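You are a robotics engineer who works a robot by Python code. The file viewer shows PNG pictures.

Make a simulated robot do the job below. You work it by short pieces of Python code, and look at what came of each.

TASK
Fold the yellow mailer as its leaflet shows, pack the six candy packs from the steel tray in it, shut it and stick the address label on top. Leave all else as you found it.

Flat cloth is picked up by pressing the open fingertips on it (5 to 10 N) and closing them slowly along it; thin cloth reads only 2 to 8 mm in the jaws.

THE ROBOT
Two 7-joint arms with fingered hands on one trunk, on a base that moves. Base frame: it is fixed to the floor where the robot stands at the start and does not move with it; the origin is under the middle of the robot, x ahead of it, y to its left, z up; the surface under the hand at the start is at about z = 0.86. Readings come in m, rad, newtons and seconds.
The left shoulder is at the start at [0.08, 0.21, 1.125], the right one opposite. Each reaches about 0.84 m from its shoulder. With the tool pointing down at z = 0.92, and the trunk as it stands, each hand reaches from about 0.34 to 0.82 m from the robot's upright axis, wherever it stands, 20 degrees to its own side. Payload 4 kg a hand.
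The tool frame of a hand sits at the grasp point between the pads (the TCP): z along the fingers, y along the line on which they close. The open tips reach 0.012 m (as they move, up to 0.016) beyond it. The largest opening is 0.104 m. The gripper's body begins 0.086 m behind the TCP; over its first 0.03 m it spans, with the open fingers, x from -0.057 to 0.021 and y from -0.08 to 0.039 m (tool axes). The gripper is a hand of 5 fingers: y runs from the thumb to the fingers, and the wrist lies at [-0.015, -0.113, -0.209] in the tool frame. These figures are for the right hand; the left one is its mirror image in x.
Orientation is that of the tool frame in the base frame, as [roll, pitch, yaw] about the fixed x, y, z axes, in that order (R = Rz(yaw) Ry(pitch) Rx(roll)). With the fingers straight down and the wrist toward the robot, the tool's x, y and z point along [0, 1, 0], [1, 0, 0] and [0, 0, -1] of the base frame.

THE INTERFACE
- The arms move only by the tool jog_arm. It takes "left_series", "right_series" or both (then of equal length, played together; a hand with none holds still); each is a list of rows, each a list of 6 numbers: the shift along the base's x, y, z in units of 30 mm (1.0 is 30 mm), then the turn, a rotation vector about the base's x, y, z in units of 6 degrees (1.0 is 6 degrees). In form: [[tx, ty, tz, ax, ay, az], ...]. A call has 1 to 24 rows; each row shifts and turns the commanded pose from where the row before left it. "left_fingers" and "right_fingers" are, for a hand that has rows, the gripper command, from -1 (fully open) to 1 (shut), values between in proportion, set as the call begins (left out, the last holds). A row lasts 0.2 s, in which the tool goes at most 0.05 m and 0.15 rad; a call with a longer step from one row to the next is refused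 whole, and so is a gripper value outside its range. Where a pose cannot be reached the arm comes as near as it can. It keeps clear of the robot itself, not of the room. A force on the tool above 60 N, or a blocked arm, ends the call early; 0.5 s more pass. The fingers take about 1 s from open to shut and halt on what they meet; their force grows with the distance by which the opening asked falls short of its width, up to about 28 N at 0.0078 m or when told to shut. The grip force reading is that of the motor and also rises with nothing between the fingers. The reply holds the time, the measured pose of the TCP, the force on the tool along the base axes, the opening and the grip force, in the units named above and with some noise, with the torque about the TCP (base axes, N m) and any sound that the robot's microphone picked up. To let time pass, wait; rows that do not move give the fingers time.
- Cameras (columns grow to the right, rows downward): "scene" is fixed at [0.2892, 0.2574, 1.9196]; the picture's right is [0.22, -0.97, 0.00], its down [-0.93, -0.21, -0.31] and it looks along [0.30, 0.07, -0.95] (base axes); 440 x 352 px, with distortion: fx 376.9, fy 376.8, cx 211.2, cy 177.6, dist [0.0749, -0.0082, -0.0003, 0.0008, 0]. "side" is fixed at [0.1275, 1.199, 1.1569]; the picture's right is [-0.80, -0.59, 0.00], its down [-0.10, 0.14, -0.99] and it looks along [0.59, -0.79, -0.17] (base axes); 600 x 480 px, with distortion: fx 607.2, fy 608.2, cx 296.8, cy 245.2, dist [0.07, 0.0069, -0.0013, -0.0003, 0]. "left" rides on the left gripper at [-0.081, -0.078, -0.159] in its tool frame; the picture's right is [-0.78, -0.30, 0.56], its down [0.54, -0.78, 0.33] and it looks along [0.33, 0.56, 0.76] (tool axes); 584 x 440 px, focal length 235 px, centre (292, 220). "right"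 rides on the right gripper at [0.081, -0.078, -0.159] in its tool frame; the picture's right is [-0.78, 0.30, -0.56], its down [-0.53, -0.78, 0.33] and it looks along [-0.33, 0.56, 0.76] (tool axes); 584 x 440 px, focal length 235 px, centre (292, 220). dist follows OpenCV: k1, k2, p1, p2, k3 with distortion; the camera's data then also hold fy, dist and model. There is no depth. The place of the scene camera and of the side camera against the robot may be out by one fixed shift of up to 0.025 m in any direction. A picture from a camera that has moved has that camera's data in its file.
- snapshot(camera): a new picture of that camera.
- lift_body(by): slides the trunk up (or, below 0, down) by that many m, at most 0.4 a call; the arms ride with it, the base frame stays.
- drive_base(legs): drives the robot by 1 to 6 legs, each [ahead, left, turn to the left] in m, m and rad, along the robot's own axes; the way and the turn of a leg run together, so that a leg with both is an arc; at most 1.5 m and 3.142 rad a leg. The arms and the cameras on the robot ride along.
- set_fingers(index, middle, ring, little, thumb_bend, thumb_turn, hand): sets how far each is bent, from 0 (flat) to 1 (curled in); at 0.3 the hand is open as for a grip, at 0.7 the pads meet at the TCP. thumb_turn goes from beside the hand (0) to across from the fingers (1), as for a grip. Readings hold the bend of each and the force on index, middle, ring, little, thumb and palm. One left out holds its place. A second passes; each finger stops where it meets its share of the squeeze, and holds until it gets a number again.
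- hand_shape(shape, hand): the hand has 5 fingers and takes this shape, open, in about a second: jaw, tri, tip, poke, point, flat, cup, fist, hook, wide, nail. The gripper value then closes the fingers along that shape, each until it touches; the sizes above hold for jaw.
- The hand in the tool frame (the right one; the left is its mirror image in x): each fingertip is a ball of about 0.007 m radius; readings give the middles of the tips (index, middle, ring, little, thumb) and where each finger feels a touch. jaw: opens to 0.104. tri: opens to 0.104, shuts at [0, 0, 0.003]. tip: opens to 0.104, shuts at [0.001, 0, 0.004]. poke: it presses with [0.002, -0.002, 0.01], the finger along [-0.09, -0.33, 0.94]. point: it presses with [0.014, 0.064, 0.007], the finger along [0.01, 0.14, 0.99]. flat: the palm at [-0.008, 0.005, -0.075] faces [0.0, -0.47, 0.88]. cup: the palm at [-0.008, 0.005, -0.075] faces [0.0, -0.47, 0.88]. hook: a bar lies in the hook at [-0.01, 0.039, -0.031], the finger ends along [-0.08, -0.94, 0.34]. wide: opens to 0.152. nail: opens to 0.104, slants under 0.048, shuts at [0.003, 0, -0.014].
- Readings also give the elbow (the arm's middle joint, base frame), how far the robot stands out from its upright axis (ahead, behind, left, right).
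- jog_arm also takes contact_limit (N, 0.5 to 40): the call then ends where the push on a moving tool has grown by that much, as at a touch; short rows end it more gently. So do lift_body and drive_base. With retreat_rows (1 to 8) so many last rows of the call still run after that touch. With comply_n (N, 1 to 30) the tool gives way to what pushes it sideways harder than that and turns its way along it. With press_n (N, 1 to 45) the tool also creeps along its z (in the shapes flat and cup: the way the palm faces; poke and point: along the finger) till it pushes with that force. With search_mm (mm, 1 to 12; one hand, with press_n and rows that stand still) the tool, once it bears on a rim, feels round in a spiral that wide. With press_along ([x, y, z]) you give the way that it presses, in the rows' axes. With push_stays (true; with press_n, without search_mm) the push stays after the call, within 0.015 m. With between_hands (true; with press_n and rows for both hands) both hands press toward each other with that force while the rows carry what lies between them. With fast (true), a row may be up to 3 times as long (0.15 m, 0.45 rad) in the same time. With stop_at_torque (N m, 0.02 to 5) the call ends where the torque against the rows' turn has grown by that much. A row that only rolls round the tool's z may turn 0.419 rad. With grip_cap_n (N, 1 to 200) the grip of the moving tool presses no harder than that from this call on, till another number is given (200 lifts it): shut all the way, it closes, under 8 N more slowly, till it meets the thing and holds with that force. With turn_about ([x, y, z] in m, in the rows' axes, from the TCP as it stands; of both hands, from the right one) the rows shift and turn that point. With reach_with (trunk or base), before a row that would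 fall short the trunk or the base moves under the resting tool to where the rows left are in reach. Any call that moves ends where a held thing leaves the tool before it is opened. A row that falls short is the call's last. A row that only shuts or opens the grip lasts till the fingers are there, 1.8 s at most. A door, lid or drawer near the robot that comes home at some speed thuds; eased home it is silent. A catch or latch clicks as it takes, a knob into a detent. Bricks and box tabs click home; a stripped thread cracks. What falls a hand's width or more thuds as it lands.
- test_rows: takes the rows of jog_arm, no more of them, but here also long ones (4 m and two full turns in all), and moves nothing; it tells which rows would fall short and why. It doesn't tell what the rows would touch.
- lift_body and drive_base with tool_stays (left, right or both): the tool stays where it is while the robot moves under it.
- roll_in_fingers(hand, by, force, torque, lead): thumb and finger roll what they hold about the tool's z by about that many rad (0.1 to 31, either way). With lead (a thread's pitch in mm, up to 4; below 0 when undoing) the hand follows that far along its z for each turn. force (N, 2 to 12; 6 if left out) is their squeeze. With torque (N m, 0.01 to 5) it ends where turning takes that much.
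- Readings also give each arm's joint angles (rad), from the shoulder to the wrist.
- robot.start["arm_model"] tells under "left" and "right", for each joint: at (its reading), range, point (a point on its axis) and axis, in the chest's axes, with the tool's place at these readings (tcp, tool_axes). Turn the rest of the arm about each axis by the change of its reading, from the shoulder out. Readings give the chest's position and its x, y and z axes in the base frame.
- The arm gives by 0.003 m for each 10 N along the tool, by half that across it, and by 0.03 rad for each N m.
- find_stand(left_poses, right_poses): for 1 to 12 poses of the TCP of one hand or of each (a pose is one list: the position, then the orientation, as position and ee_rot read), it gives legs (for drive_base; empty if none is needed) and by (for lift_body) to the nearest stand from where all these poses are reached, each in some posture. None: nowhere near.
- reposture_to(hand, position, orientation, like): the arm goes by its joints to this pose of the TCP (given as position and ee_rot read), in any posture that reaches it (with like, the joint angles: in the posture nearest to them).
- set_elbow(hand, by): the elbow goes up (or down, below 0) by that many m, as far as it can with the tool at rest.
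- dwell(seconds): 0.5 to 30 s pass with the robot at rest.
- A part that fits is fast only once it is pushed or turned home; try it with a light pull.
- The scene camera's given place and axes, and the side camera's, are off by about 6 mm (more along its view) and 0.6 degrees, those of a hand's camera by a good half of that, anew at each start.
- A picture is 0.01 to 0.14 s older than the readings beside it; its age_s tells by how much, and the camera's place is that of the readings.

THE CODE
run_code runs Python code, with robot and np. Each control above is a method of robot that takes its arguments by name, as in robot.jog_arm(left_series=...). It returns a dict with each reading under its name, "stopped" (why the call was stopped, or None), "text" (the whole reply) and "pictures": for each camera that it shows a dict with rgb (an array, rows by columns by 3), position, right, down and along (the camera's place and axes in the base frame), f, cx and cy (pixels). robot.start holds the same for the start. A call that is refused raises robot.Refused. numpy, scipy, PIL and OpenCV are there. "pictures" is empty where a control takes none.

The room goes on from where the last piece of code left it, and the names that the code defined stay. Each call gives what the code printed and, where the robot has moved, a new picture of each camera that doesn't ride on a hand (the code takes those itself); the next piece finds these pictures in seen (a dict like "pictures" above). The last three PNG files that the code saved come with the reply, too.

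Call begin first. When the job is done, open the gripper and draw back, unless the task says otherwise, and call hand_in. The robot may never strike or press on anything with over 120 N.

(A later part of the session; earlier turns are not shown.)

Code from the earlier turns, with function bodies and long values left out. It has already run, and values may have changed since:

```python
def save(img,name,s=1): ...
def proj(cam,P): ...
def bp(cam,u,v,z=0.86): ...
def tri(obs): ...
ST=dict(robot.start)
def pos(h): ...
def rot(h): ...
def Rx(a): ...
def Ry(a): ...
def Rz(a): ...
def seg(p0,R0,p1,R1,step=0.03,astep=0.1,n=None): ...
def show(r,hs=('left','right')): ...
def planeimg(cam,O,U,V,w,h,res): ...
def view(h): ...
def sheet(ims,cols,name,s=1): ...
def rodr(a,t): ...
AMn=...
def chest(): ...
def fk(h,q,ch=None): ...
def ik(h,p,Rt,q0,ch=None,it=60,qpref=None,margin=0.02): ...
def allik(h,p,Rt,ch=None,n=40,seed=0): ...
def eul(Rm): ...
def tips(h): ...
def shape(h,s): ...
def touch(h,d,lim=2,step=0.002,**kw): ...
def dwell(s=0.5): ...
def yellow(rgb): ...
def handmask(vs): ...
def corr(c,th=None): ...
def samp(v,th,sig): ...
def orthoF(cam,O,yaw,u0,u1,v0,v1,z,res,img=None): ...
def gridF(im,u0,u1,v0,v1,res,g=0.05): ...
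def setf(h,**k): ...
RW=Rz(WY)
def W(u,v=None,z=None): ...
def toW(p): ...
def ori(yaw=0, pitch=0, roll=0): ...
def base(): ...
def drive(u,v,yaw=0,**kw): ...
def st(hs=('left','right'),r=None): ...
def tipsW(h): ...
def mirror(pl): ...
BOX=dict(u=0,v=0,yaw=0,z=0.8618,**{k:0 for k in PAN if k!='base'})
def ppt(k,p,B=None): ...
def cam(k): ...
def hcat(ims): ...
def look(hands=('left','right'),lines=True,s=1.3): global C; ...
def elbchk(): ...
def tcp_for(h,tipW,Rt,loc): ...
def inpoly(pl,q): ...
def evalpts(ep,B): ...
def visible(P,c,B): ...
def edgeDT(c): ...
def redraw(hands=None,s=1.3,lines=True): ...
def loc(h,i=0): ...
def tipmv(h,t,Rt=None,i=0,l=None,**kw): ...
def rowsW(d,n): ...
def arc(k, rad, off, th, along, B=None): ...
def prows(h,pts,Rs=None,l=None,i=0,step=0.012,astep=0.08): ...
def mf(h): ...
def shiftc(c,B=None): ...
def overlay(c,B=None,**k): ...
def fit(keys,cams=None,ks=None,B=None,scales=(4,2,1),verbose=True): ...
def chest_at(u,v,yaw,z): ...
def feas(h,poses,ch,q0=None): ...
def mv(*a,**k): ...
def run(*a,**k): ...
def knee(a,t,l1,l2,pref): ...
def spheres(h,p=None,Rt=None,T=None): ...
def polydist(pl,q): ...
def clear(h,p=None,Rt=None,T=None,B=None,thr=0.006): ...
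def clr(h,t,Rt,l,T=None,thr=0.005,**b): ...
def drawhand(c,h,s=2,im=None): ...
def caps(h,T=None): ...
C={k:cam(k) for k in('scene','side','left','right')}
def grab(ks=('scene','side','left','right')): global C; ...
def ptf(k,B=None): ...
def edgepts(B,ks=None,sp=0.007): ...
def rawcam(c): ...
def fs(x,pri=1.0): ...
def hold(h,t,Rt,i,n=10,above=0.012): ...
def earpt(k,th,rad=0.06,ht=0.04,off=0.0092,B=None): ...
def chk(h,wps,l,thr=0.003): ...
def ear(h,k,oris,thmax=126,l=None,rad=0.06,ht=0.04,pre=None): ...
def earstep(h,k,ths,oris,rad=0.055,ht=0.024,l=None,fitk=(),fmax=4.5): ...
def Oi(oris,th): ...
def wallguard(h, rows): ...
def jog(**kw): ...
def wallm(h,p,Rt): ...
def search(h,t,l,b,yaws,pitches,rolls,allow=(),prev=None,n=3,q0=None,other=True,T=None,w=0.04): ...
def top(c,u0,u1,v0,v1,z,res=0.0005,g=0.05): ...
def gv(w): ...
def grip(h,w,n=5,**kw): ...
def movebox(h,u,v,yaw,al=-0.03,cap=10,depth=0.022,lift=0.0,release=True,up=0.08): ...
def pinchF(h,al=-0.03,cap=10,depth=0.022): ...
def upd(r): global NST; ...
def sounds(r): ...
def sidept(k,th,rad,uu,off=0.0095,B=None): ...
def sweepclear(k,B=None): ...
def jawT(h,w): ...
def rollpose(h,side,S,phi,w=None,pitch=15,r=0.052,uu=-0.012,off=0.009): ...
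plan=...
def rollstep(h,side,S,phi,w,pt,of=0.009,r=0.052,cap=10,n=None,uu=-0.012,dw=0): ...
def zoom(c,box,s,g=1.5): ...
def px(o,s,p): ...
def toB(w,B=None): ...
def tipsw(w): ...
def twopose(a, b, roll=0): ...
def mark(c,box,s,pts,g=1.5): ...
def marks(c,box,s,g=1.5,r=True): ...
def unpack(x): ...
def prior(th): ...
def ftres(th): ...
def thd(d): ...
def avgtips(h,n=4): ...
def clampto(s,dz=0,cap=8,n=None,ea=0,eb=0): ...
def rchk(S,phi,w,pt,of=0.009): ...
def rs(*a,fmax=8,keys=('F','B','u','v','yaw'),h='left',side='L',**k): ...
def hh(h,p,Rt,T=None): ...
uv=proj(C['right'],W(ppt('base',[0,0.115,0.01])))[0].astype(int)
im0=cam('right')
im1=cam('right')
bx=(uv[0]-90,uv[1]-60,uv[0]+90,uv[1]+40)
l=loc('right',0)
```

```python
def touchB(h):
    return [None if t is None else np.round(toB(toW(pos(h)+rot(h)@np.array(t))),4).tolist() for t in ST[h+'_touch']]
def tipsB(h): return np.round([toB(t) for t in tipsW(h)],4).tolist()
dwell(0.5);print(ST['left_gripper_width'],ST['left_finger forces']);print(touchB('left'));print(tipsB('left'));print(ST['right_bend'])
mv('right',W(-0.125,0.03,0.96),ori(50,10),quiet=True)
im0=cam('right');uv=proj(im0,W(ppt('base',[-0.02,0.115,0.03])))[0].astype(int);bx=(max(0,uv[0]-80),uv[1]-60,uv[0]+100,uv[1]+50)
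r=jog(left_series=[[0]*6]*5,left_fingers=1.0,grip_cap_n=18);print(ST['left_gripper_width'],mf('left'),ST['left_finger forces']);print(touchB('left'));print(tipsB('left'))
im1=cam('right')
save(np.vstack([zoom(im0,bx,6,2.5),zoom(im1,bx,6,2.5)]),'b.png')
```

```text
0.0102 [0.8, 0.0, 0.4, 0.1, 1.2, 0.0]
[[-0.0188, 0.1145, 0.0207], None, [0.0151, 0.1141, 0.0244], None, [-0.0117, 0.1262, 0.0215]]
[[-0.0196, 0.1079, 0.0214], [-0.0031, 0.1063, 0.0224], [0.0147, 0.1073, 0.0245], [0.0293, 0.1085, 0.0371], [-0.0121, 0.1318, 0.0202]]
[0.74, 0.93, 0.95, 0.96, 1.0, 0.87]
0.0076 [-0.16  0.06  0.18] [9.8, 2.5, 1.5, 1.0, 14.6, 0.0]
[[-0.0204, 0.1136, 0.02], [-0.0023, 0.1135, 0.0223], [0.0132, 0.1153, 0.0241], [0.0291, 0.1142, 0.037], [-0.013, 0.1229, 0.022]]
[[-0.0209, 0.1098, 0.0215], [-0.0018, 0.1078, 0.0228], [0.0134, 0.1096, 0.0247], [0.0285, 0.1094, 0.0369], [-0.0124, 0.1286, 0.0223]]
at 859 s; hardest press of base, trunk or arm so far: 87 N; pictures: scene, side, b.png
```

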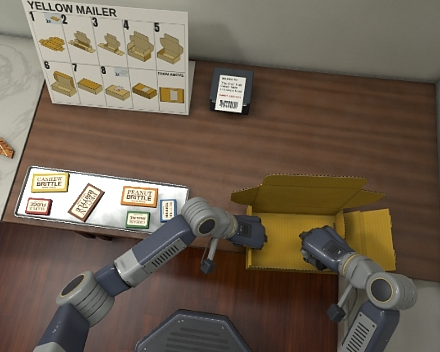

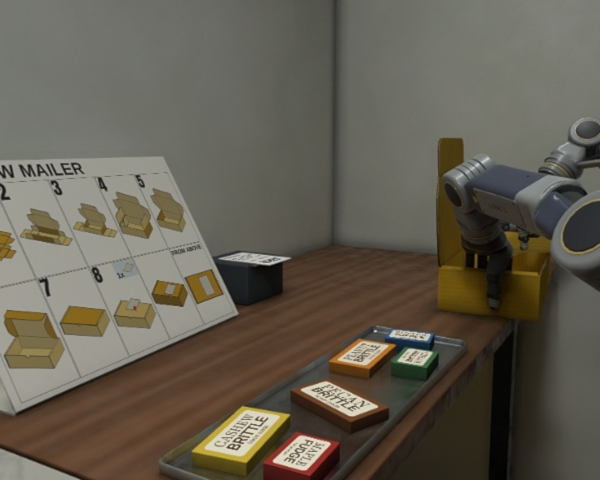

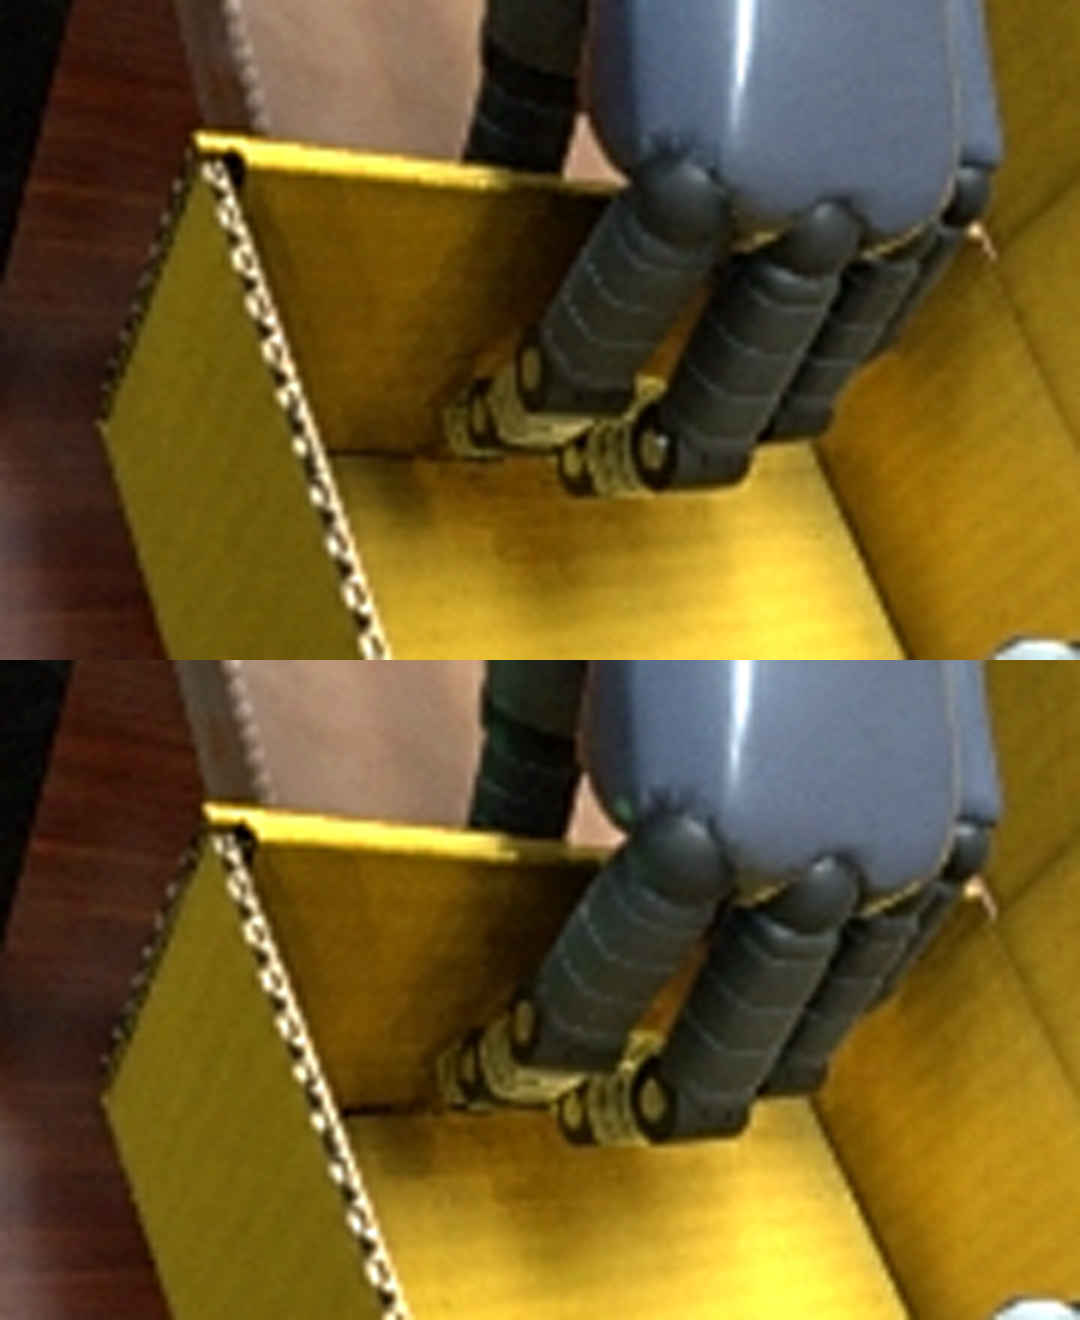

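```python
for w in (0.016,0.024,0.036):
    grip('left',w,4);print(w,ST['left_gripper_width'],mf('left'),ST['left_finger forces'])
dwell(2.0)
im2=cam('right')
save(np.vstack([zoom(im1,bx,6,2.5),zoom(im2,bx,6,2.5)]),'b.png')
```

```text
0.016 0.0163 [-0.08 -0.36 -0.47] [0.7, 0.0, 0.4, 0.0, 0.9, 0.0]
0.024 0.0237 [ 0.42 -0.76  0.59] [0.7, 0.1, 0.2, 0.0, 0.1, 0.0]
0.036 0.0363 [-0.17 -0.53  0.7 ] [0.7, 0.0, 0.0, 0.0, 0.0, 0.1]
at 867 s; hardest press of base, trunk or arm so far: 87 N; pictures: scene, side, b.png
```

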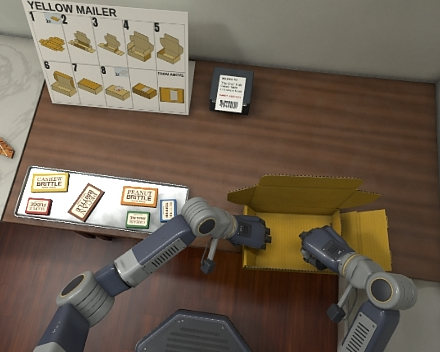

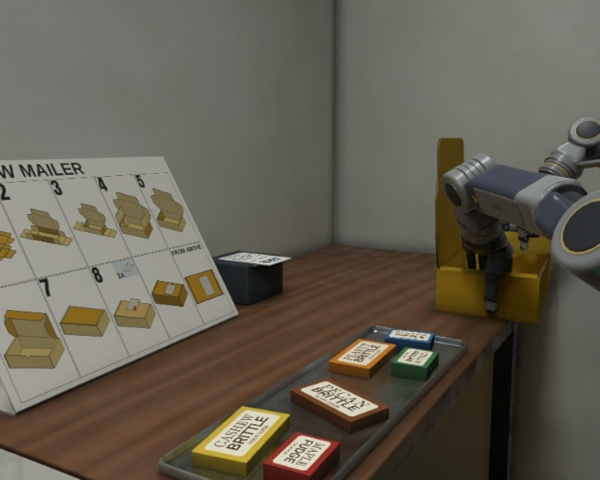

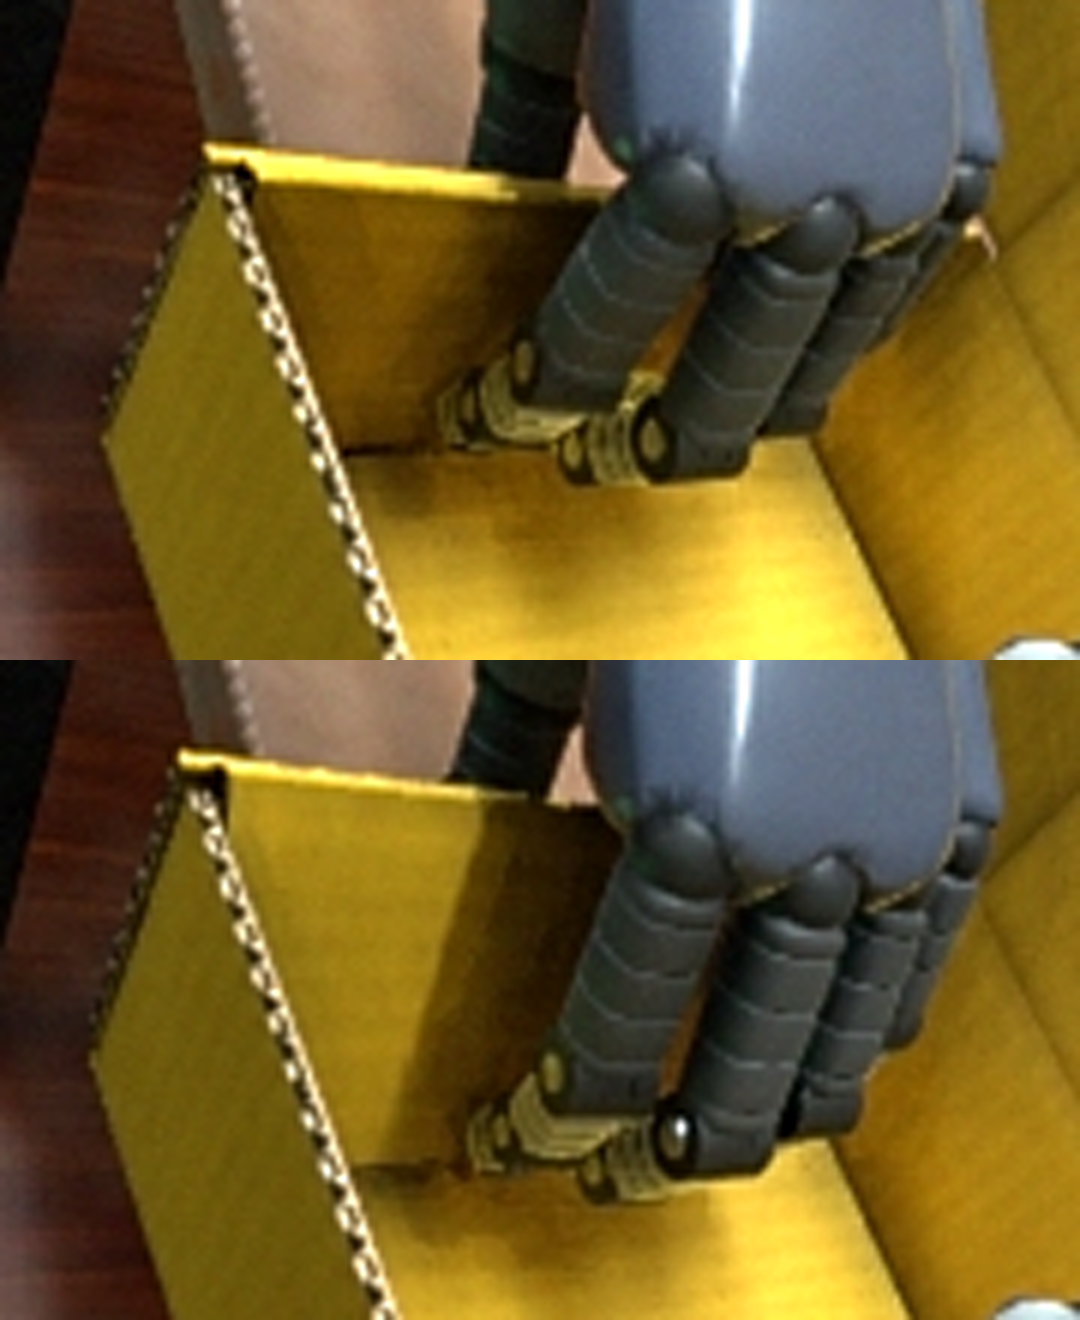

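```python
r=jog(left_series=[[0]*6]*6,left_fingers=1.0,grip_cap_n=18);print(ST['left_gripper_width'],mf('left'),ST['left_finger forces'])
grab();fit(['F','B','lid','u','v','yaw','SR'])
B0_=dict(BOX)
for uc,vc in ((-0.035,0.19),(-0.035,0.16)):
    BOX.update(u=uc,v=vc,yaw=0);print('box',uc,vc)
    p,Rt,w,b,T=rollpose('left','L',90,180,None,3);print(' left',feas('left',[(toW(p),Rt,(0,0,0))],chest()))
    q=[1.0,0.7,-0.7,1.4,1.2,-1.5,-1.2]
    for a in plan:
        w=a[2] if a[2] else rollpose('right','R',a[0],a[1],None,a[3])[2]
        p,Rt,w,b,T=rollpose('right','R',a[0],a[1],w,a[3],off=a[4]);f=feas('right',[(toW(p),Rt,(0,0,0))],chest(),q)[0];q=f[1]
        print(' ',a[:2],round(wallm('right',p,Rt),3),f)
    BOX.update(B0_)
print(AMn['right']['rg'],AMn['left']['rg'])
```

```text
0.013 [0.29 0.03 0.27] [7.0, 4.0, 1.5, 0.0, 12.6, 0.1]
{'F': 90.6, 'B': 89.8, 'lid': -2.5, 'u': -0.0926, 'v': 0.0444, 'yaw': 6.0, 'SR': 53.5} med px 0.65
box -0.035 0.19
 left [(np.float64(0.0), [0.3, 0.8, -0.8, 1.0, 1.2, -1.4, -1.2], [-0.3, 0.56, 1.06])]
  (52, 0) -0.003 (np.float64(1.6), [0.6, 1.2, -0.7, 0.1, 1.6, -1.9, -2.1], [-0.28, -0.11, 1.16])
  (58, 0) 0.016 (np.float64(0.0), [0.7, 1.1, -0.7, 0.3, 1.6, -1.9, -2.0], [-0.3, -0.11, 1.14])
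  (75, 0) 0.058 (np.float64(0.0), [0.7, 1.0, -0.7, 0.6, 1.6, -1.9, -1.7], [-0.32, -0.11, 1.11])
  (90, 0) 0.097 (np.float64(0.0), [0.7, 1.0, -0.7, 0.8, 1.6, -1.8, -1.6], [-0.32, -0.1, 1.1])
  (90, 30) 0.127 (np.float64(0.0), [0.7, 1.0, -0.7, 0.9, 1.6, -1.8, -1.6], [-0.33, -0.09, 1.09])
  (90, 60) 0.157 (np.float64(0.0), [0.7, 0.9, -0.7, 0.9, 1.5, -1.7, -1.5], [-0.33, -0.09, 1.08])
  (90, 90) 0.182 (np.float64(0.0), [0.6, 0.9, -0.7, 1.0, 1.5, -1.7, -1.5], [-0.33, -0.07, 1.07])
  (90, 115) 0.182 (np.float64(0.0), [0.6, 0.8, -0.7, 0.9, 1.4, -1.6, -1.6], [-0.33, -0.07, 1.07])
  (90, 140) 0.187 (np.float64(0.0), [0.6, 0.8, -0.7, 0.9, 1.4, -1.6, -1.6], [-0.33, -0.06, 1.06])
  (90, 160) 0.197 (np.float64(0.0), [0.6, 0.8, -0.8, 0.9, 1.3, -1.6, -1.6], [-0.33, -0.06, 1.06])
  (90, 180) 0.202 (np.float64(0.0), [0.6, 0.8, -0.8, 0.9, 1.3, -1.6, -1.5], [-0.33, -0.07, 1.07])
box -0.035 0.16
 left [(np.float64(0.0), [0.2, 0.8, -0.8, 1.0, 1.2, -1.3, -1.2], [-0.3, 0.55, 1.06])]
  (52, 0) -0.033 (np.float64(12.7), [0.7, 1.2, -0.7, 0.1, 1.6, -1.9, -2.2], [-0.29, -0.12, 1.16])
  (58, 0) -0.014 (np.float64(2.3), [0.6, 1.3, -0.7, 0.1, 1.6, -1.9, -2.1], [-0.28, -0.11, 1.17])
  (75, 0) 0.028 (np.float64(0.0), [0.7, 1.1, -0.7, 0.5, 1.6, -1.9, -1.8], [-0.31, -0.12, 1.13])
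  (90, 0) 0.067 (np.float64(0.1), [0.7, 1.0, -0.7, 0.7, 1.6, -1.8, -1.7], [-0.32, -0.11, 1.11])
  (90, 30) 0.097 (np.float64(0.0), [0.7, 1.0, -0.7, 0.8, 1.6, -1.8, -1.6], [-0.32, -0.1, 1.1])
  (90, 60) 0.127 (np.float64(0.0), [0.7, 1.0, -0.7, 0.9, 1.5, -1.7, -1.6], [-0.33, -0.09, 1.09])
  (90, 90) 0.152 (np.float64(0.1), [0.7, 0.9, -0.7, 0.9, 1.5, -1.7, -1.6], [-0.33, -0.08, 1.08])
  (90, 115) 0.152 (np.float64(0.0), [0.7, 0.9, -0.7, 0.9, 1.5, -1.7, -1.6], [-0.33, -0.08, 1.07])
  (90, 140) 0.157 (np.float64(0.0), [0.7, 0.9, -0.8, 0.8, 1.4, -1.6, -1.7], [-0.33, -0.08, 1.07])
  (90, 160) 0.167 (np.float64(0.0), [0.7, 0.9, -0.8, 0.9, 1.4, -1.6, -1.6], [-0.33, -0.08, 1.08])
  (90, 180) 0.172 (np.float64(0.0), [0.7, 0.9, -0.9, 0.9, 1.3, -1.6, -1.6], [-0.33, -0.08, 1.08])
[[-1.8675   1.8675 ]
 [-1.15192  2.16421]
 [-2.56563  2.56563]
 [ 0.03491  2.56563]
 [-2.86234  2.86234]
 [-2.00713  2.00713]
 [-3.00197  3.00197]] [[-1.8675   1.8675 ]
 [-1.15192  2.16421]
 [-2.56563  2.56563]
 [ 0.03491  2.56563]
 [-2.86234  2.86234]
 [-2.00713  2.00713]
 [-3.00197  3.00197]]
at 870 s; hardest press of base, trunk or arm so far: 87 N; pictures: scene, side
```

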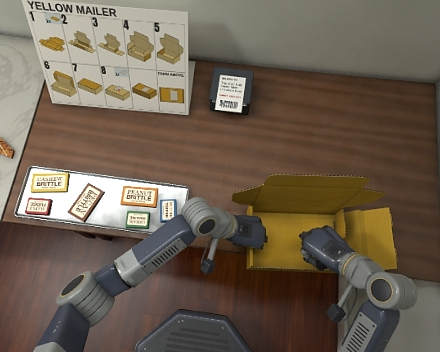

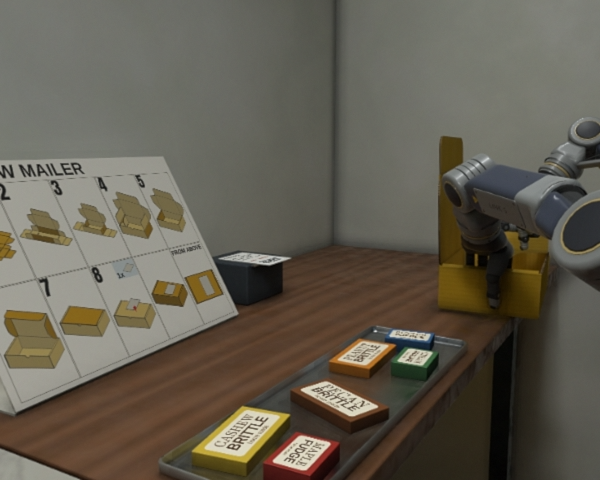

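```python
mv('right',W(-0.15,0.03,1.03),ori(35,5),quiet=True)
mv('right',W(-0.24,0.04,1.03),ori(25,5),quiet=True)
shape('right','jaw')
def slide(h,du,dv,dyaw=0,step=0.006):
    p0,R0=pos(h),rot(h);R1=RW@Rz(dyaw)@RW.T@R0
    r=run(h,seg(p0,R0,p0+RW@np.array([du,dv,0]),R1,step,0.03))
    c=toW(p0);d=np.array([BOX['u'],BOX['v'],0])-[c[0],c[1],0];d=Rz(dyaw)@d
    BOX.update(u=c[0]+du+d[0],v=c[1]+dv+d[1],yaw=BOX['yaw']+dyaw)
    F=mf(h);grab();print(F,ST[h+'_gripper_width'],end=' ');fit(['u','v','yaw'],scales=(8,4,2,1))
slide('left',0.02,0.045)
slide('left',0.02,0.045)
redraw()
```

```text
[0.32 0.26 0.24] 0.0104 {'u': -0.0725, 'v': 0.0943, 'yaw': 7.0} med px 0.63
[-0.25  0.04 -0.66] 0.0104 {'u': -0.0543, 'v': 0.1386, 'yaw': 6.3} med px 0.51
at 879 s; hardest press of base, trunk or arm so far: 87 N; pictures: scene, side, a.png, b.png
```

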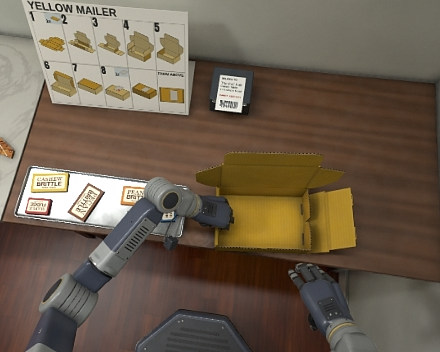

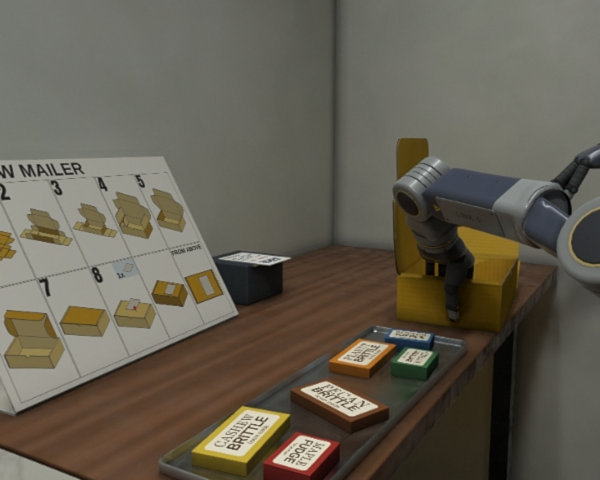

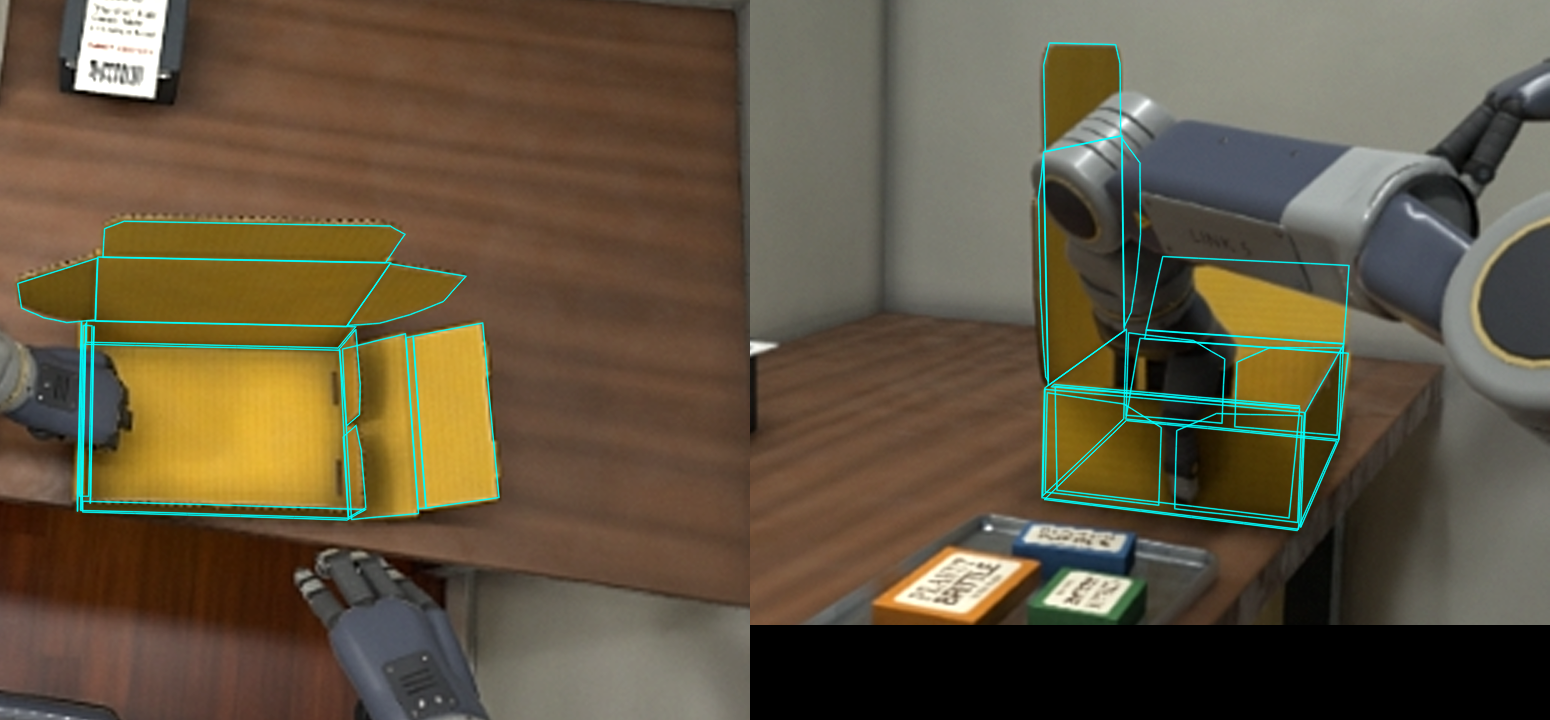

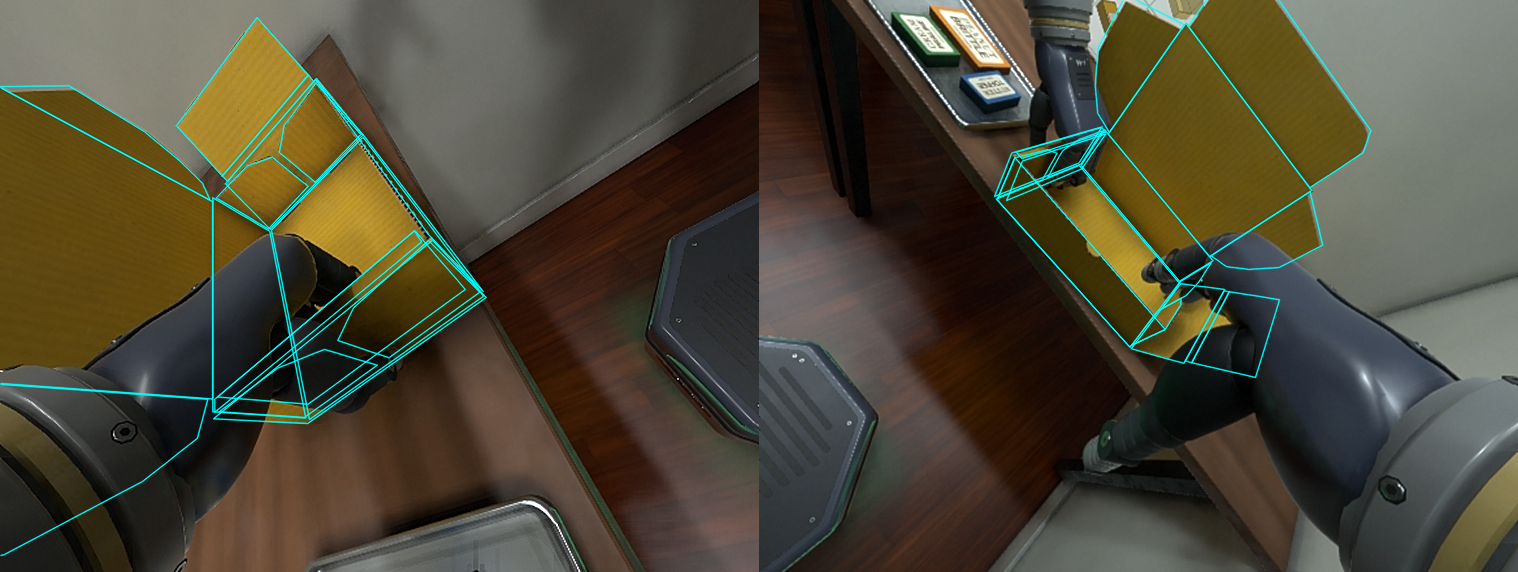

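```python
slide('left',0.025,0.038,-6)
print(np.round(toB(toW(pos('left'))),4))
shape('right','poke');dwell(1.0);print(np.round(loc('right',0),4),ST['right_bend'])
l=loc('right',0)
for uu in (-0.062,-0.07):
    t=ppt('base',[uu,0.1175,0.0748+0.007]);print(np.round(t,4))
    for s in search('right',t,l,{},range(0,91,15),range(-10,51,10),(-30,-15,0,15,30),allow=[('TL',('indexD',)),('SL',('indexD',)),('IL',('indexD',)),('eFL',('indexD',)),('F',('indexD',))],prev=np.array([30,0,0]),n=4,w=0.15): print('  ',s)
```

```text
[0.6  0.35 0.15] 0.0099 {'u': -0.0411, 'v': 0.1759, 'yaw': 0.6} med px 0.48
[-0.0109  0.1185  0.0208]
[0.0015 0.0009 0.0029] [0.71, 0.93, 0.95, 0.96, 1.0, 1.0]
[-0.1043  0.2927  0.9436]
   ((30, 40, 0), [(-4, 'TL', 'indexD'), (-1, 'IL', 'indexD'), (1, 'SL', 'indexD'), (3, 'eFL', 'indexD')], 18, [0.9, -0.4, -1.0, 1.8, 0.7, -0.5, -1.1])
   ((30, 50, 0), [(-4, 'TL', 'indexD'), (-1, 'IL', 'indexD'), (1, 'SL', 'indexD'), (3, 'eFL', 'indexD')], 24, [0.8, -0.4, -0.8, 1.7, 1.4, -0.5, -1.7])
   ((15, 40, 0), [(-4, 'TL', 'indexD'), (-1, 'IL', 'indexD'), (1, 'SL', 'indexD'), (3, 'eFL', 'indexD')], 20, [0.9, -0.6, -1.1, 1.8, 0.2, -0.2, -0.8])
   ((30, 40, -15), [(-4, 'TL', 'indexD'), (-1, 'IL', 'indexD'), (1, 'SL', 'indexD'), (3, 'eFL', 'indexD')], 23, [0.8, -0.4, -1.0, 1.8, 0.5, -0.4, -1.2])
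[-0.1123  0.2926  0.9436]
   ((30, 40, 0), [(-4, 'TL', 'indexD'), (-1, 'IL', 'indexD'), (1, 'SL', 'indexD'), (2, 'eFL', 'indexD')], 24, [0.9, -0.4, -1.0, 1.8, 0.7, -0.5, -1.1])
   ((30, 30, -15), [(-4, 'TL', 'indexD'), (-1, 'IL', 'indexD'), (1, 'SL', 'indexD'), (2, 'eFL', 'indexD')], 20, [0.9, -0.4, -1.2, 1.9, 0.0, -0.6, -0.7])
   ((30, 50, 0), [(-4, 'TL', 'indexD'), (-1, 'IL', 'indexD'), (1, 'SL', 'indexD'), (2, 'eFL', 'indexD')], 32, [0.8, -0.4, -0.8, 1.7, 1.4, -0.5, -1.7])
   ((15, 40, 0), [(-4, 'TL', 'indexD'), (-1, 'IL', 'indexD'), (1, 'SL', 'indexD'), (2, 'eFL', 'indexD')], 26, [0.9, -0.6, -1.0, 1.8, 0.3, -0.2, -0.8])
at 884 s; hardest press of base, trunk or arm so far: 87 N; pictures: scene, side
```

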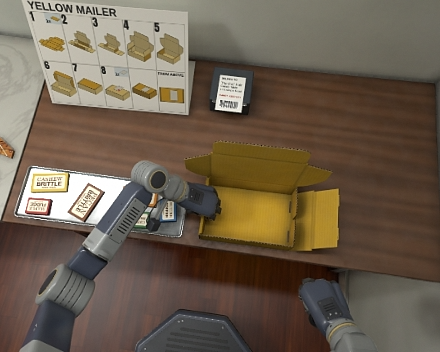

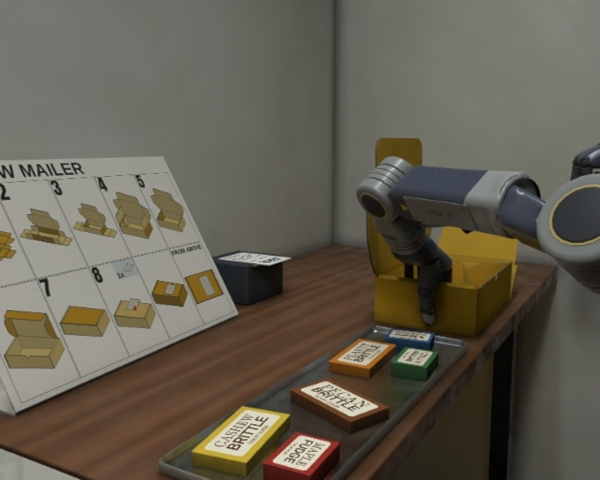

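```python
print(sorted(set(spheres('left')[0])))
t=ppt('base',[-0.066,0.117,0.0748+0.007]);Rt=ori(30,40,-8)
for d in ([-0.07,-0.09,0.06],[-0.02,-0.02,0.025],[0,0,0.012]):
    tt=t+d;print(hh('right',W(tt)-Rt@l,Rt),clr('right',tt,Rt,l,thr=0.008),feas('right',[(tt,Rt,l)],chest()))
tipmv('right',t+[-0.07,-0.09,0.06],Rt)
tipmv('right',t+[-0.02,-0.02,0.025],Rt)
tipmv('right',t+[0,0,0.010],Rt,step=0.006);st()
grab();fit(['u','v','yaw','F','B','lid']);print(tipsB('right')[0])
save(hcat([marks(C['right'],(200,180,400,380),4),marks(C['left'],(280,130,480,330),4)]),'b.png')
save(hcat([zoom(C['scene'],(120,130,340,330),3),zoom(C['side'],(350,150,600,350),3)]),'a.png')
```

```text
[np.str_('cam'), np.str_('camarm'), np.str_('indexD'), np.str_('indexM'), np.str_('indexP'), np.str_('littleD'), np.str_('littleM'), np.str_('littleP'), np.str_('middleD'), np.str_('middleM'), np.str_('middleP'), np.str_('palm'), np.str_('ringD'), np.str_('ringM'), np.str_('ringP'), np.str_('thumbD'), np.str_('thumbM'), np.str_('thumbP'), np.str_('wrist')]
0.121 [] [(np.float64(0.0), [0.9, -0.7, -0.6, 2.2, 0.9, -1.0, -1.5], [-0.63, 0.23, 1.06])]
0.042 [] [(np.float64(0.0), [0.8, -0.5, -0.9, 2.0, 0.7, -0.6, -1.2], [-0.62, 0.17, 1.02])]
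0.025 [] [(np.float64(0.0), [0.8, -0.4, -1.0, 1.9, 0.6, -0.5, -1.1], [-0.6, 0.15, 1.01])]
  left tcpW [-0.0528  0.2955  0.8827] F [ 0.1 -0.3  0.4] ff [7.1, 5.6, 0.5, 0.0, 13.2, 0.0] w 0.01 elbW [-0.3   0.55  1.06] q [ 0.22  0.82 -0.81  0.97  1.22 -1.38 -1.3 ]
  right tcpW [-0.1113  0.2917  0.9552] F [ 0.7 -0.9 -0.5] ff [0.1, 0.0, 0.0, 0.1, 0.0, 0.1] w 0.0 elbW [-0.6   0.11  0.99] q [ 0.53 -0.29 -0.83  1.88  0.4  -0.4  -0.78]
{'u': -0.0408, 'v': 0.1771, 'yaw': 0.9, 'F': 91.7, 'B': 91.1, 'lid': -5.6} med px 0.63
[-0.067, 0.118, 0.0916]
at 890 s; hardest press of base, trunk or arm so far: 87 N; pictures: scene, side, b.png, a.png
```

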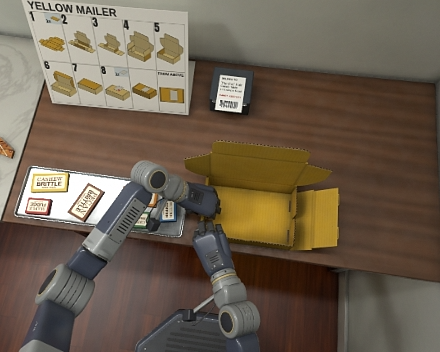

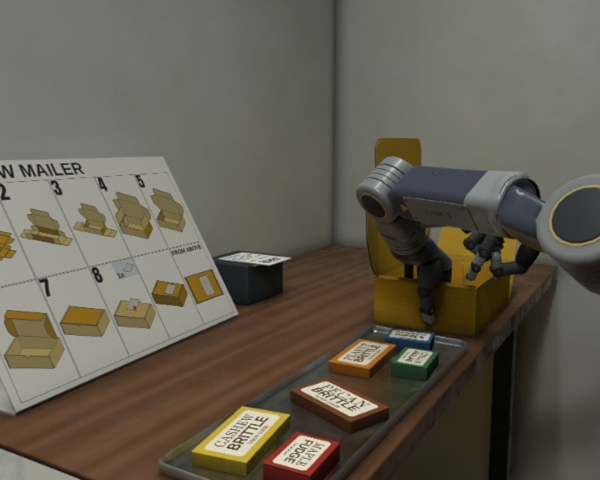

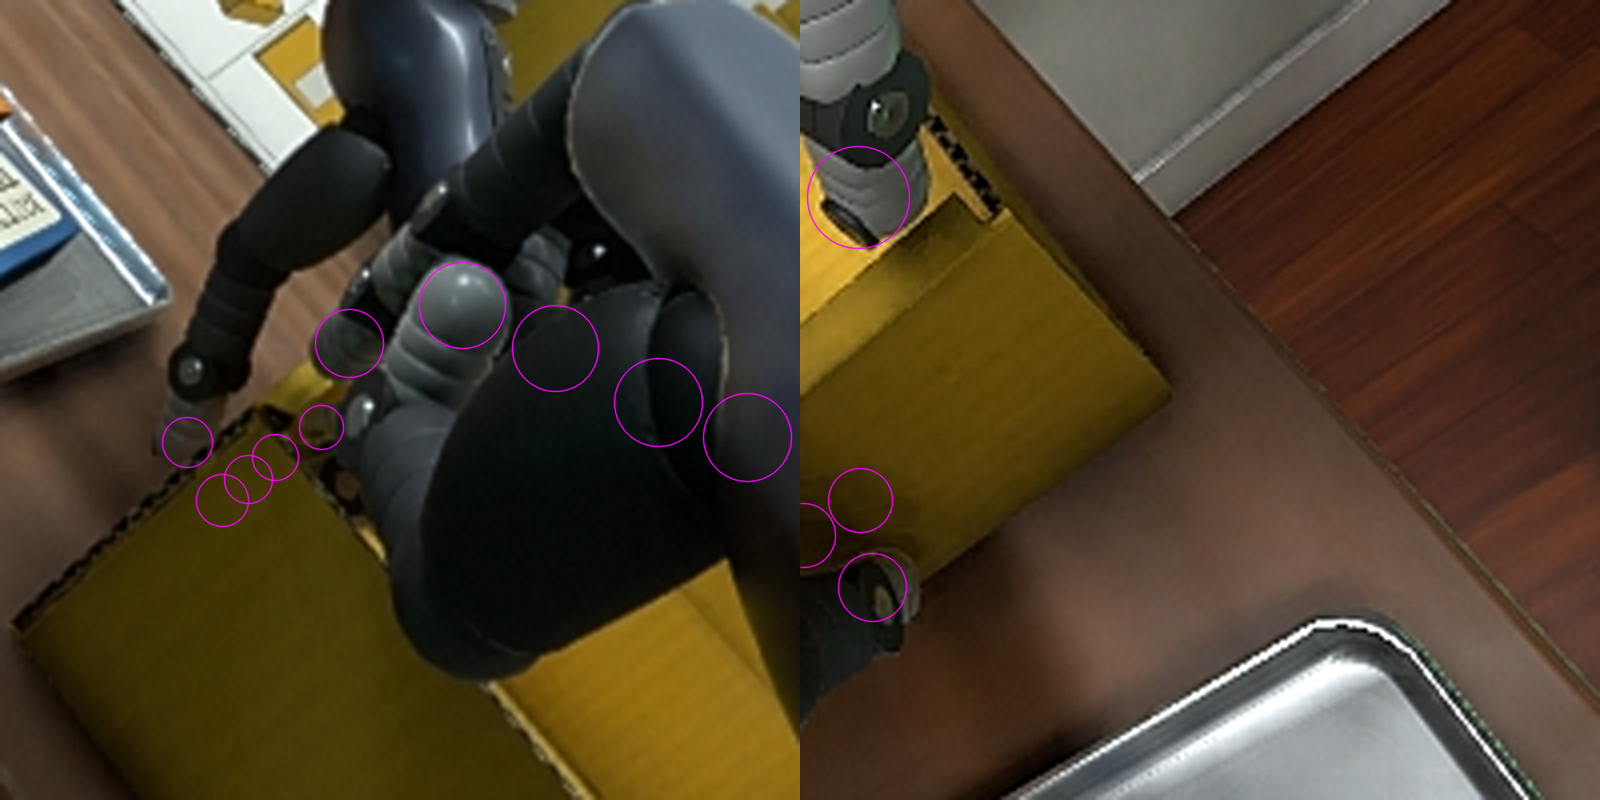

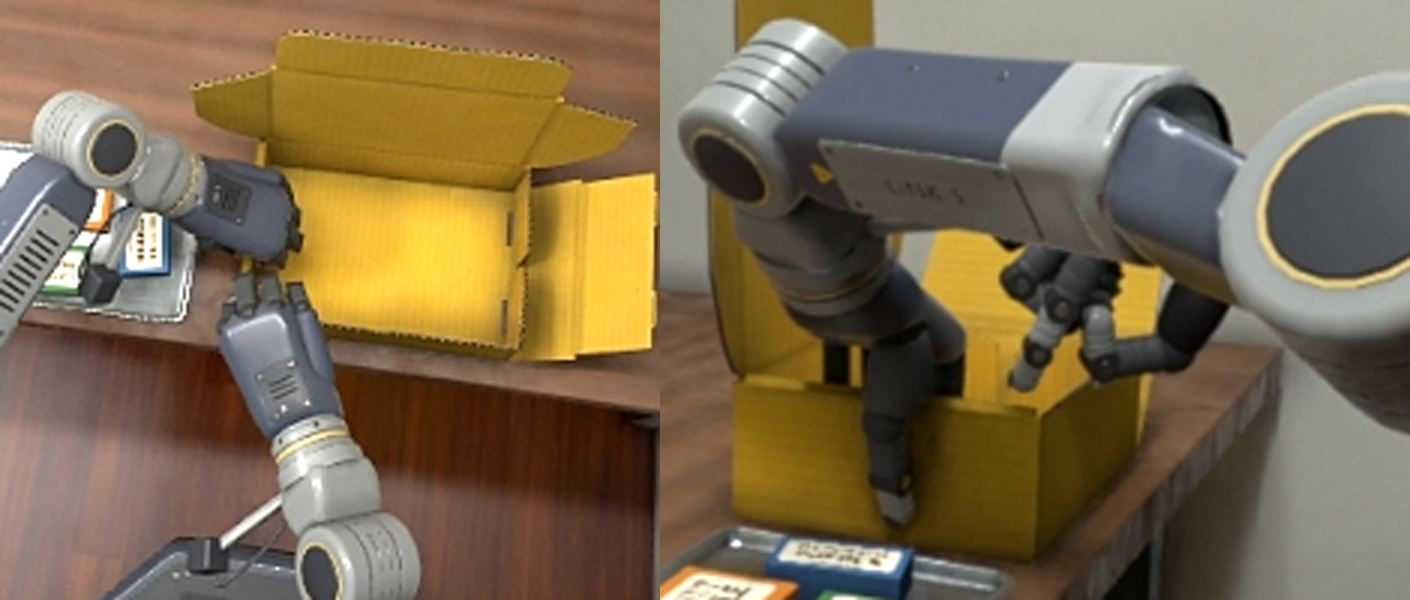

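```python
r=jog(left_series=[[0]*6]*4,left_fingers=1.0,grip_cap_n=4);print(ST['left_gripper_width'],ST['left_finger forces'])
r=touch('right',[0,0,-0.016],lim=2,step=0.001);print(r['stopped'] is not None,mf('right'),ST['right_finger forces'],tipsB('right')[0],touchB('right'))
for n in (5,8,12):
    r=jog(right_series=[[0]*6]*7,press_n=n,press_along=[0,0,-1],push_stays=True)
    print(n,r['stopped'],np.round(np.array(ST['right_ft_force'])@RW,1),ST['right_finger forces'],tipsB('right')[0],touchB('right')[0],'L',ST['left_gripper_width'],ST['left_finger forces'])
grab();save(hcat([zoom(C['right'],(200,180,400,380),4),zoom(C['left'],(280,130,480,330),4)]),'b.png')
```

```text
0.009 [1.3, 1.0, 0.0, 0.0, 3.2, 0.0]
True [-0.2  -0.13  0.87] [0.9, 0.0, 0.1, 0.0, 0.0, 0.1] [-0.0684, 0.1181, 0.084] [[-0.07, 0.1166, 0.0783], None, None, None, None]
5 None [-0.6  1.1  2.6] [3.2, 0.1, 0.0, 0.0, 0.0, 0.0] [-0.0689, 0.1184, 0.0827] [-0.0699, 0.1167, 0.0775] L 0.0081 [1.3, 0.8, 0.0, 0.1, 2.9, 0.0]
8 None [-0.7  2.2  7.4] [8.5, 0.0, 0.1, 0.1, 0.0, 0.0] [-0.0664, 0.1181, 0.0805] [-0.0663, 0.1168, 0.0774] L 0.0081 [1.4, 0.9, 0.0, 0.1, 2.7, 0.0]
12 None [ 0.3  3.3 11.7] [11.7, 0.0, 0.0, 0.0, 0.0, 0.1] [-0.0666, 0.1195, 0.0798] [-0.066, 0.1173, 0.0762] L 0.0081 [1.6, 1.1, 0.0, 0.1, 2.5, 0.1]
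at 901 s; hardest press of base, trunk or arm so far: 87 N; pictures: scene, side, b.png
```

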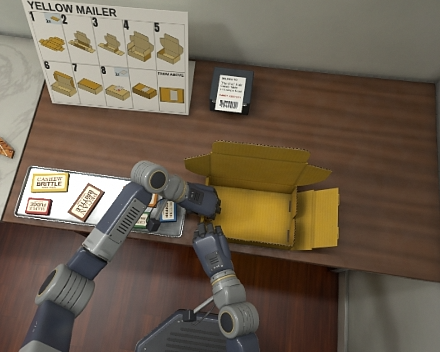

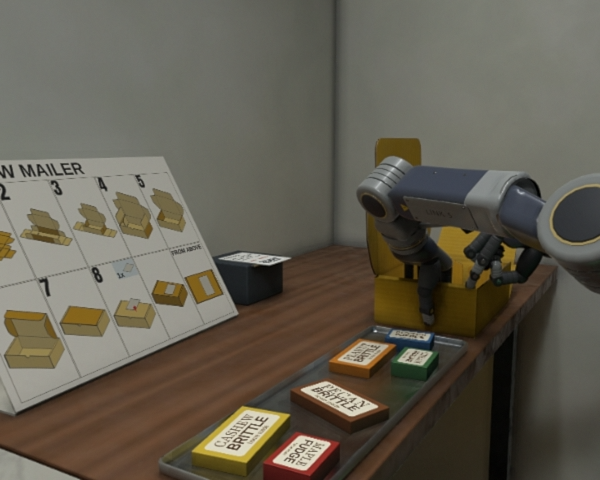

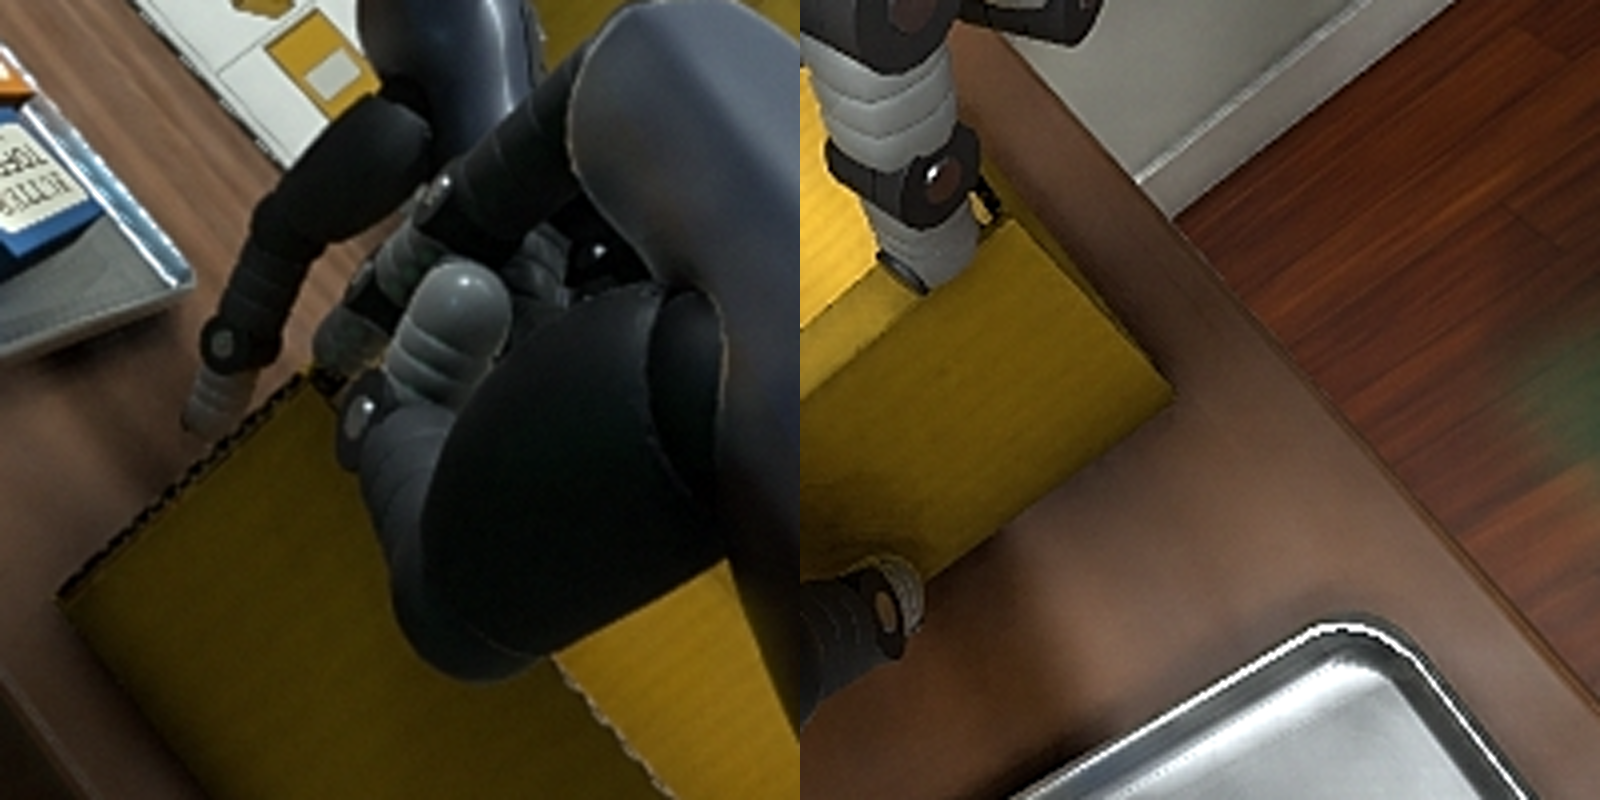

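```python
def rep(tag,r=None):
    dwell(0.5);print(tag,np.round(np.array(ST['right_mean force'])@RW,1),ST['right_finger forces'][0],tipsB('right')[0],touchB('right')[0],'L',ST['left_gripper_width'],ST['left_finger forces'],np.round(np.array(ST['left_mean force'])@RW,1))
r=jog(right_series=rowsW([0,-0.0015,0],2)+[[0]*6]*6,press_n=18,press_along=[0,0,-1],push_stays=True);rep(18)
for w in (0.012,0.016,0.022):
    r=jog(left_series=[[0]*6]*4,left_fingers=gv(w),grip_cap_n=6);rep(w)
grab();save(hcat([zoom(C['right'],(200,180,400,380),4),zoom(C['left'],(280,130,480,330),4)]),'b.png')
save(hcat([zoom(C['scene'],(170,180,250,260),8),zoom(C['side'],(360,250,490,350),6)]),'a.png')
```

```text
18 [ 0.4  4.6 18. ] 18.3 [-0.0667, 0.1199, 0.0775] [-0.0659, 0.1181, 0.0751] L 0.0079 [1.5, 1.3, 0.0, 0.0, 2.9, 0.0] [ 0.8 -0.4  0.1]
0.012 [ 0.1 -0.3  0. ] 0.0 [-0.0709, 0.1153, 0.0519] [-0.0653, 0.1162, 0.0494] L 0.0127 [1.0, 0.0, 0.0, 0.0, 1.2, 0.1] [ 0.2 -0.1 -0.2]
0.016 [ 0.2  0.9 -0.2] 0.1 [-0.0693, 0.1168, 0.0522] [-0.0653, 0.1161, 0.0493] L 0.0153 [0.4, 0.0, 0.1, 0.0, 0.0, 0.0] [-0.3 -0.  -0.1]
0.022 [ 0.   0.3 -0.3] 0.0 [-0.0693, 0.1168, 0.0522] [-0.0653, 0.1161, 0.0493] L 0.0201 [0.1, 0.0, 0.0, 0.0, 0.0, 0.0] [ 0.1  0.2 -0.2]
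at 909 s; hardest press of base, trunk or arm so far: 87 N; pictures: scene, side, b.png, a.png
```

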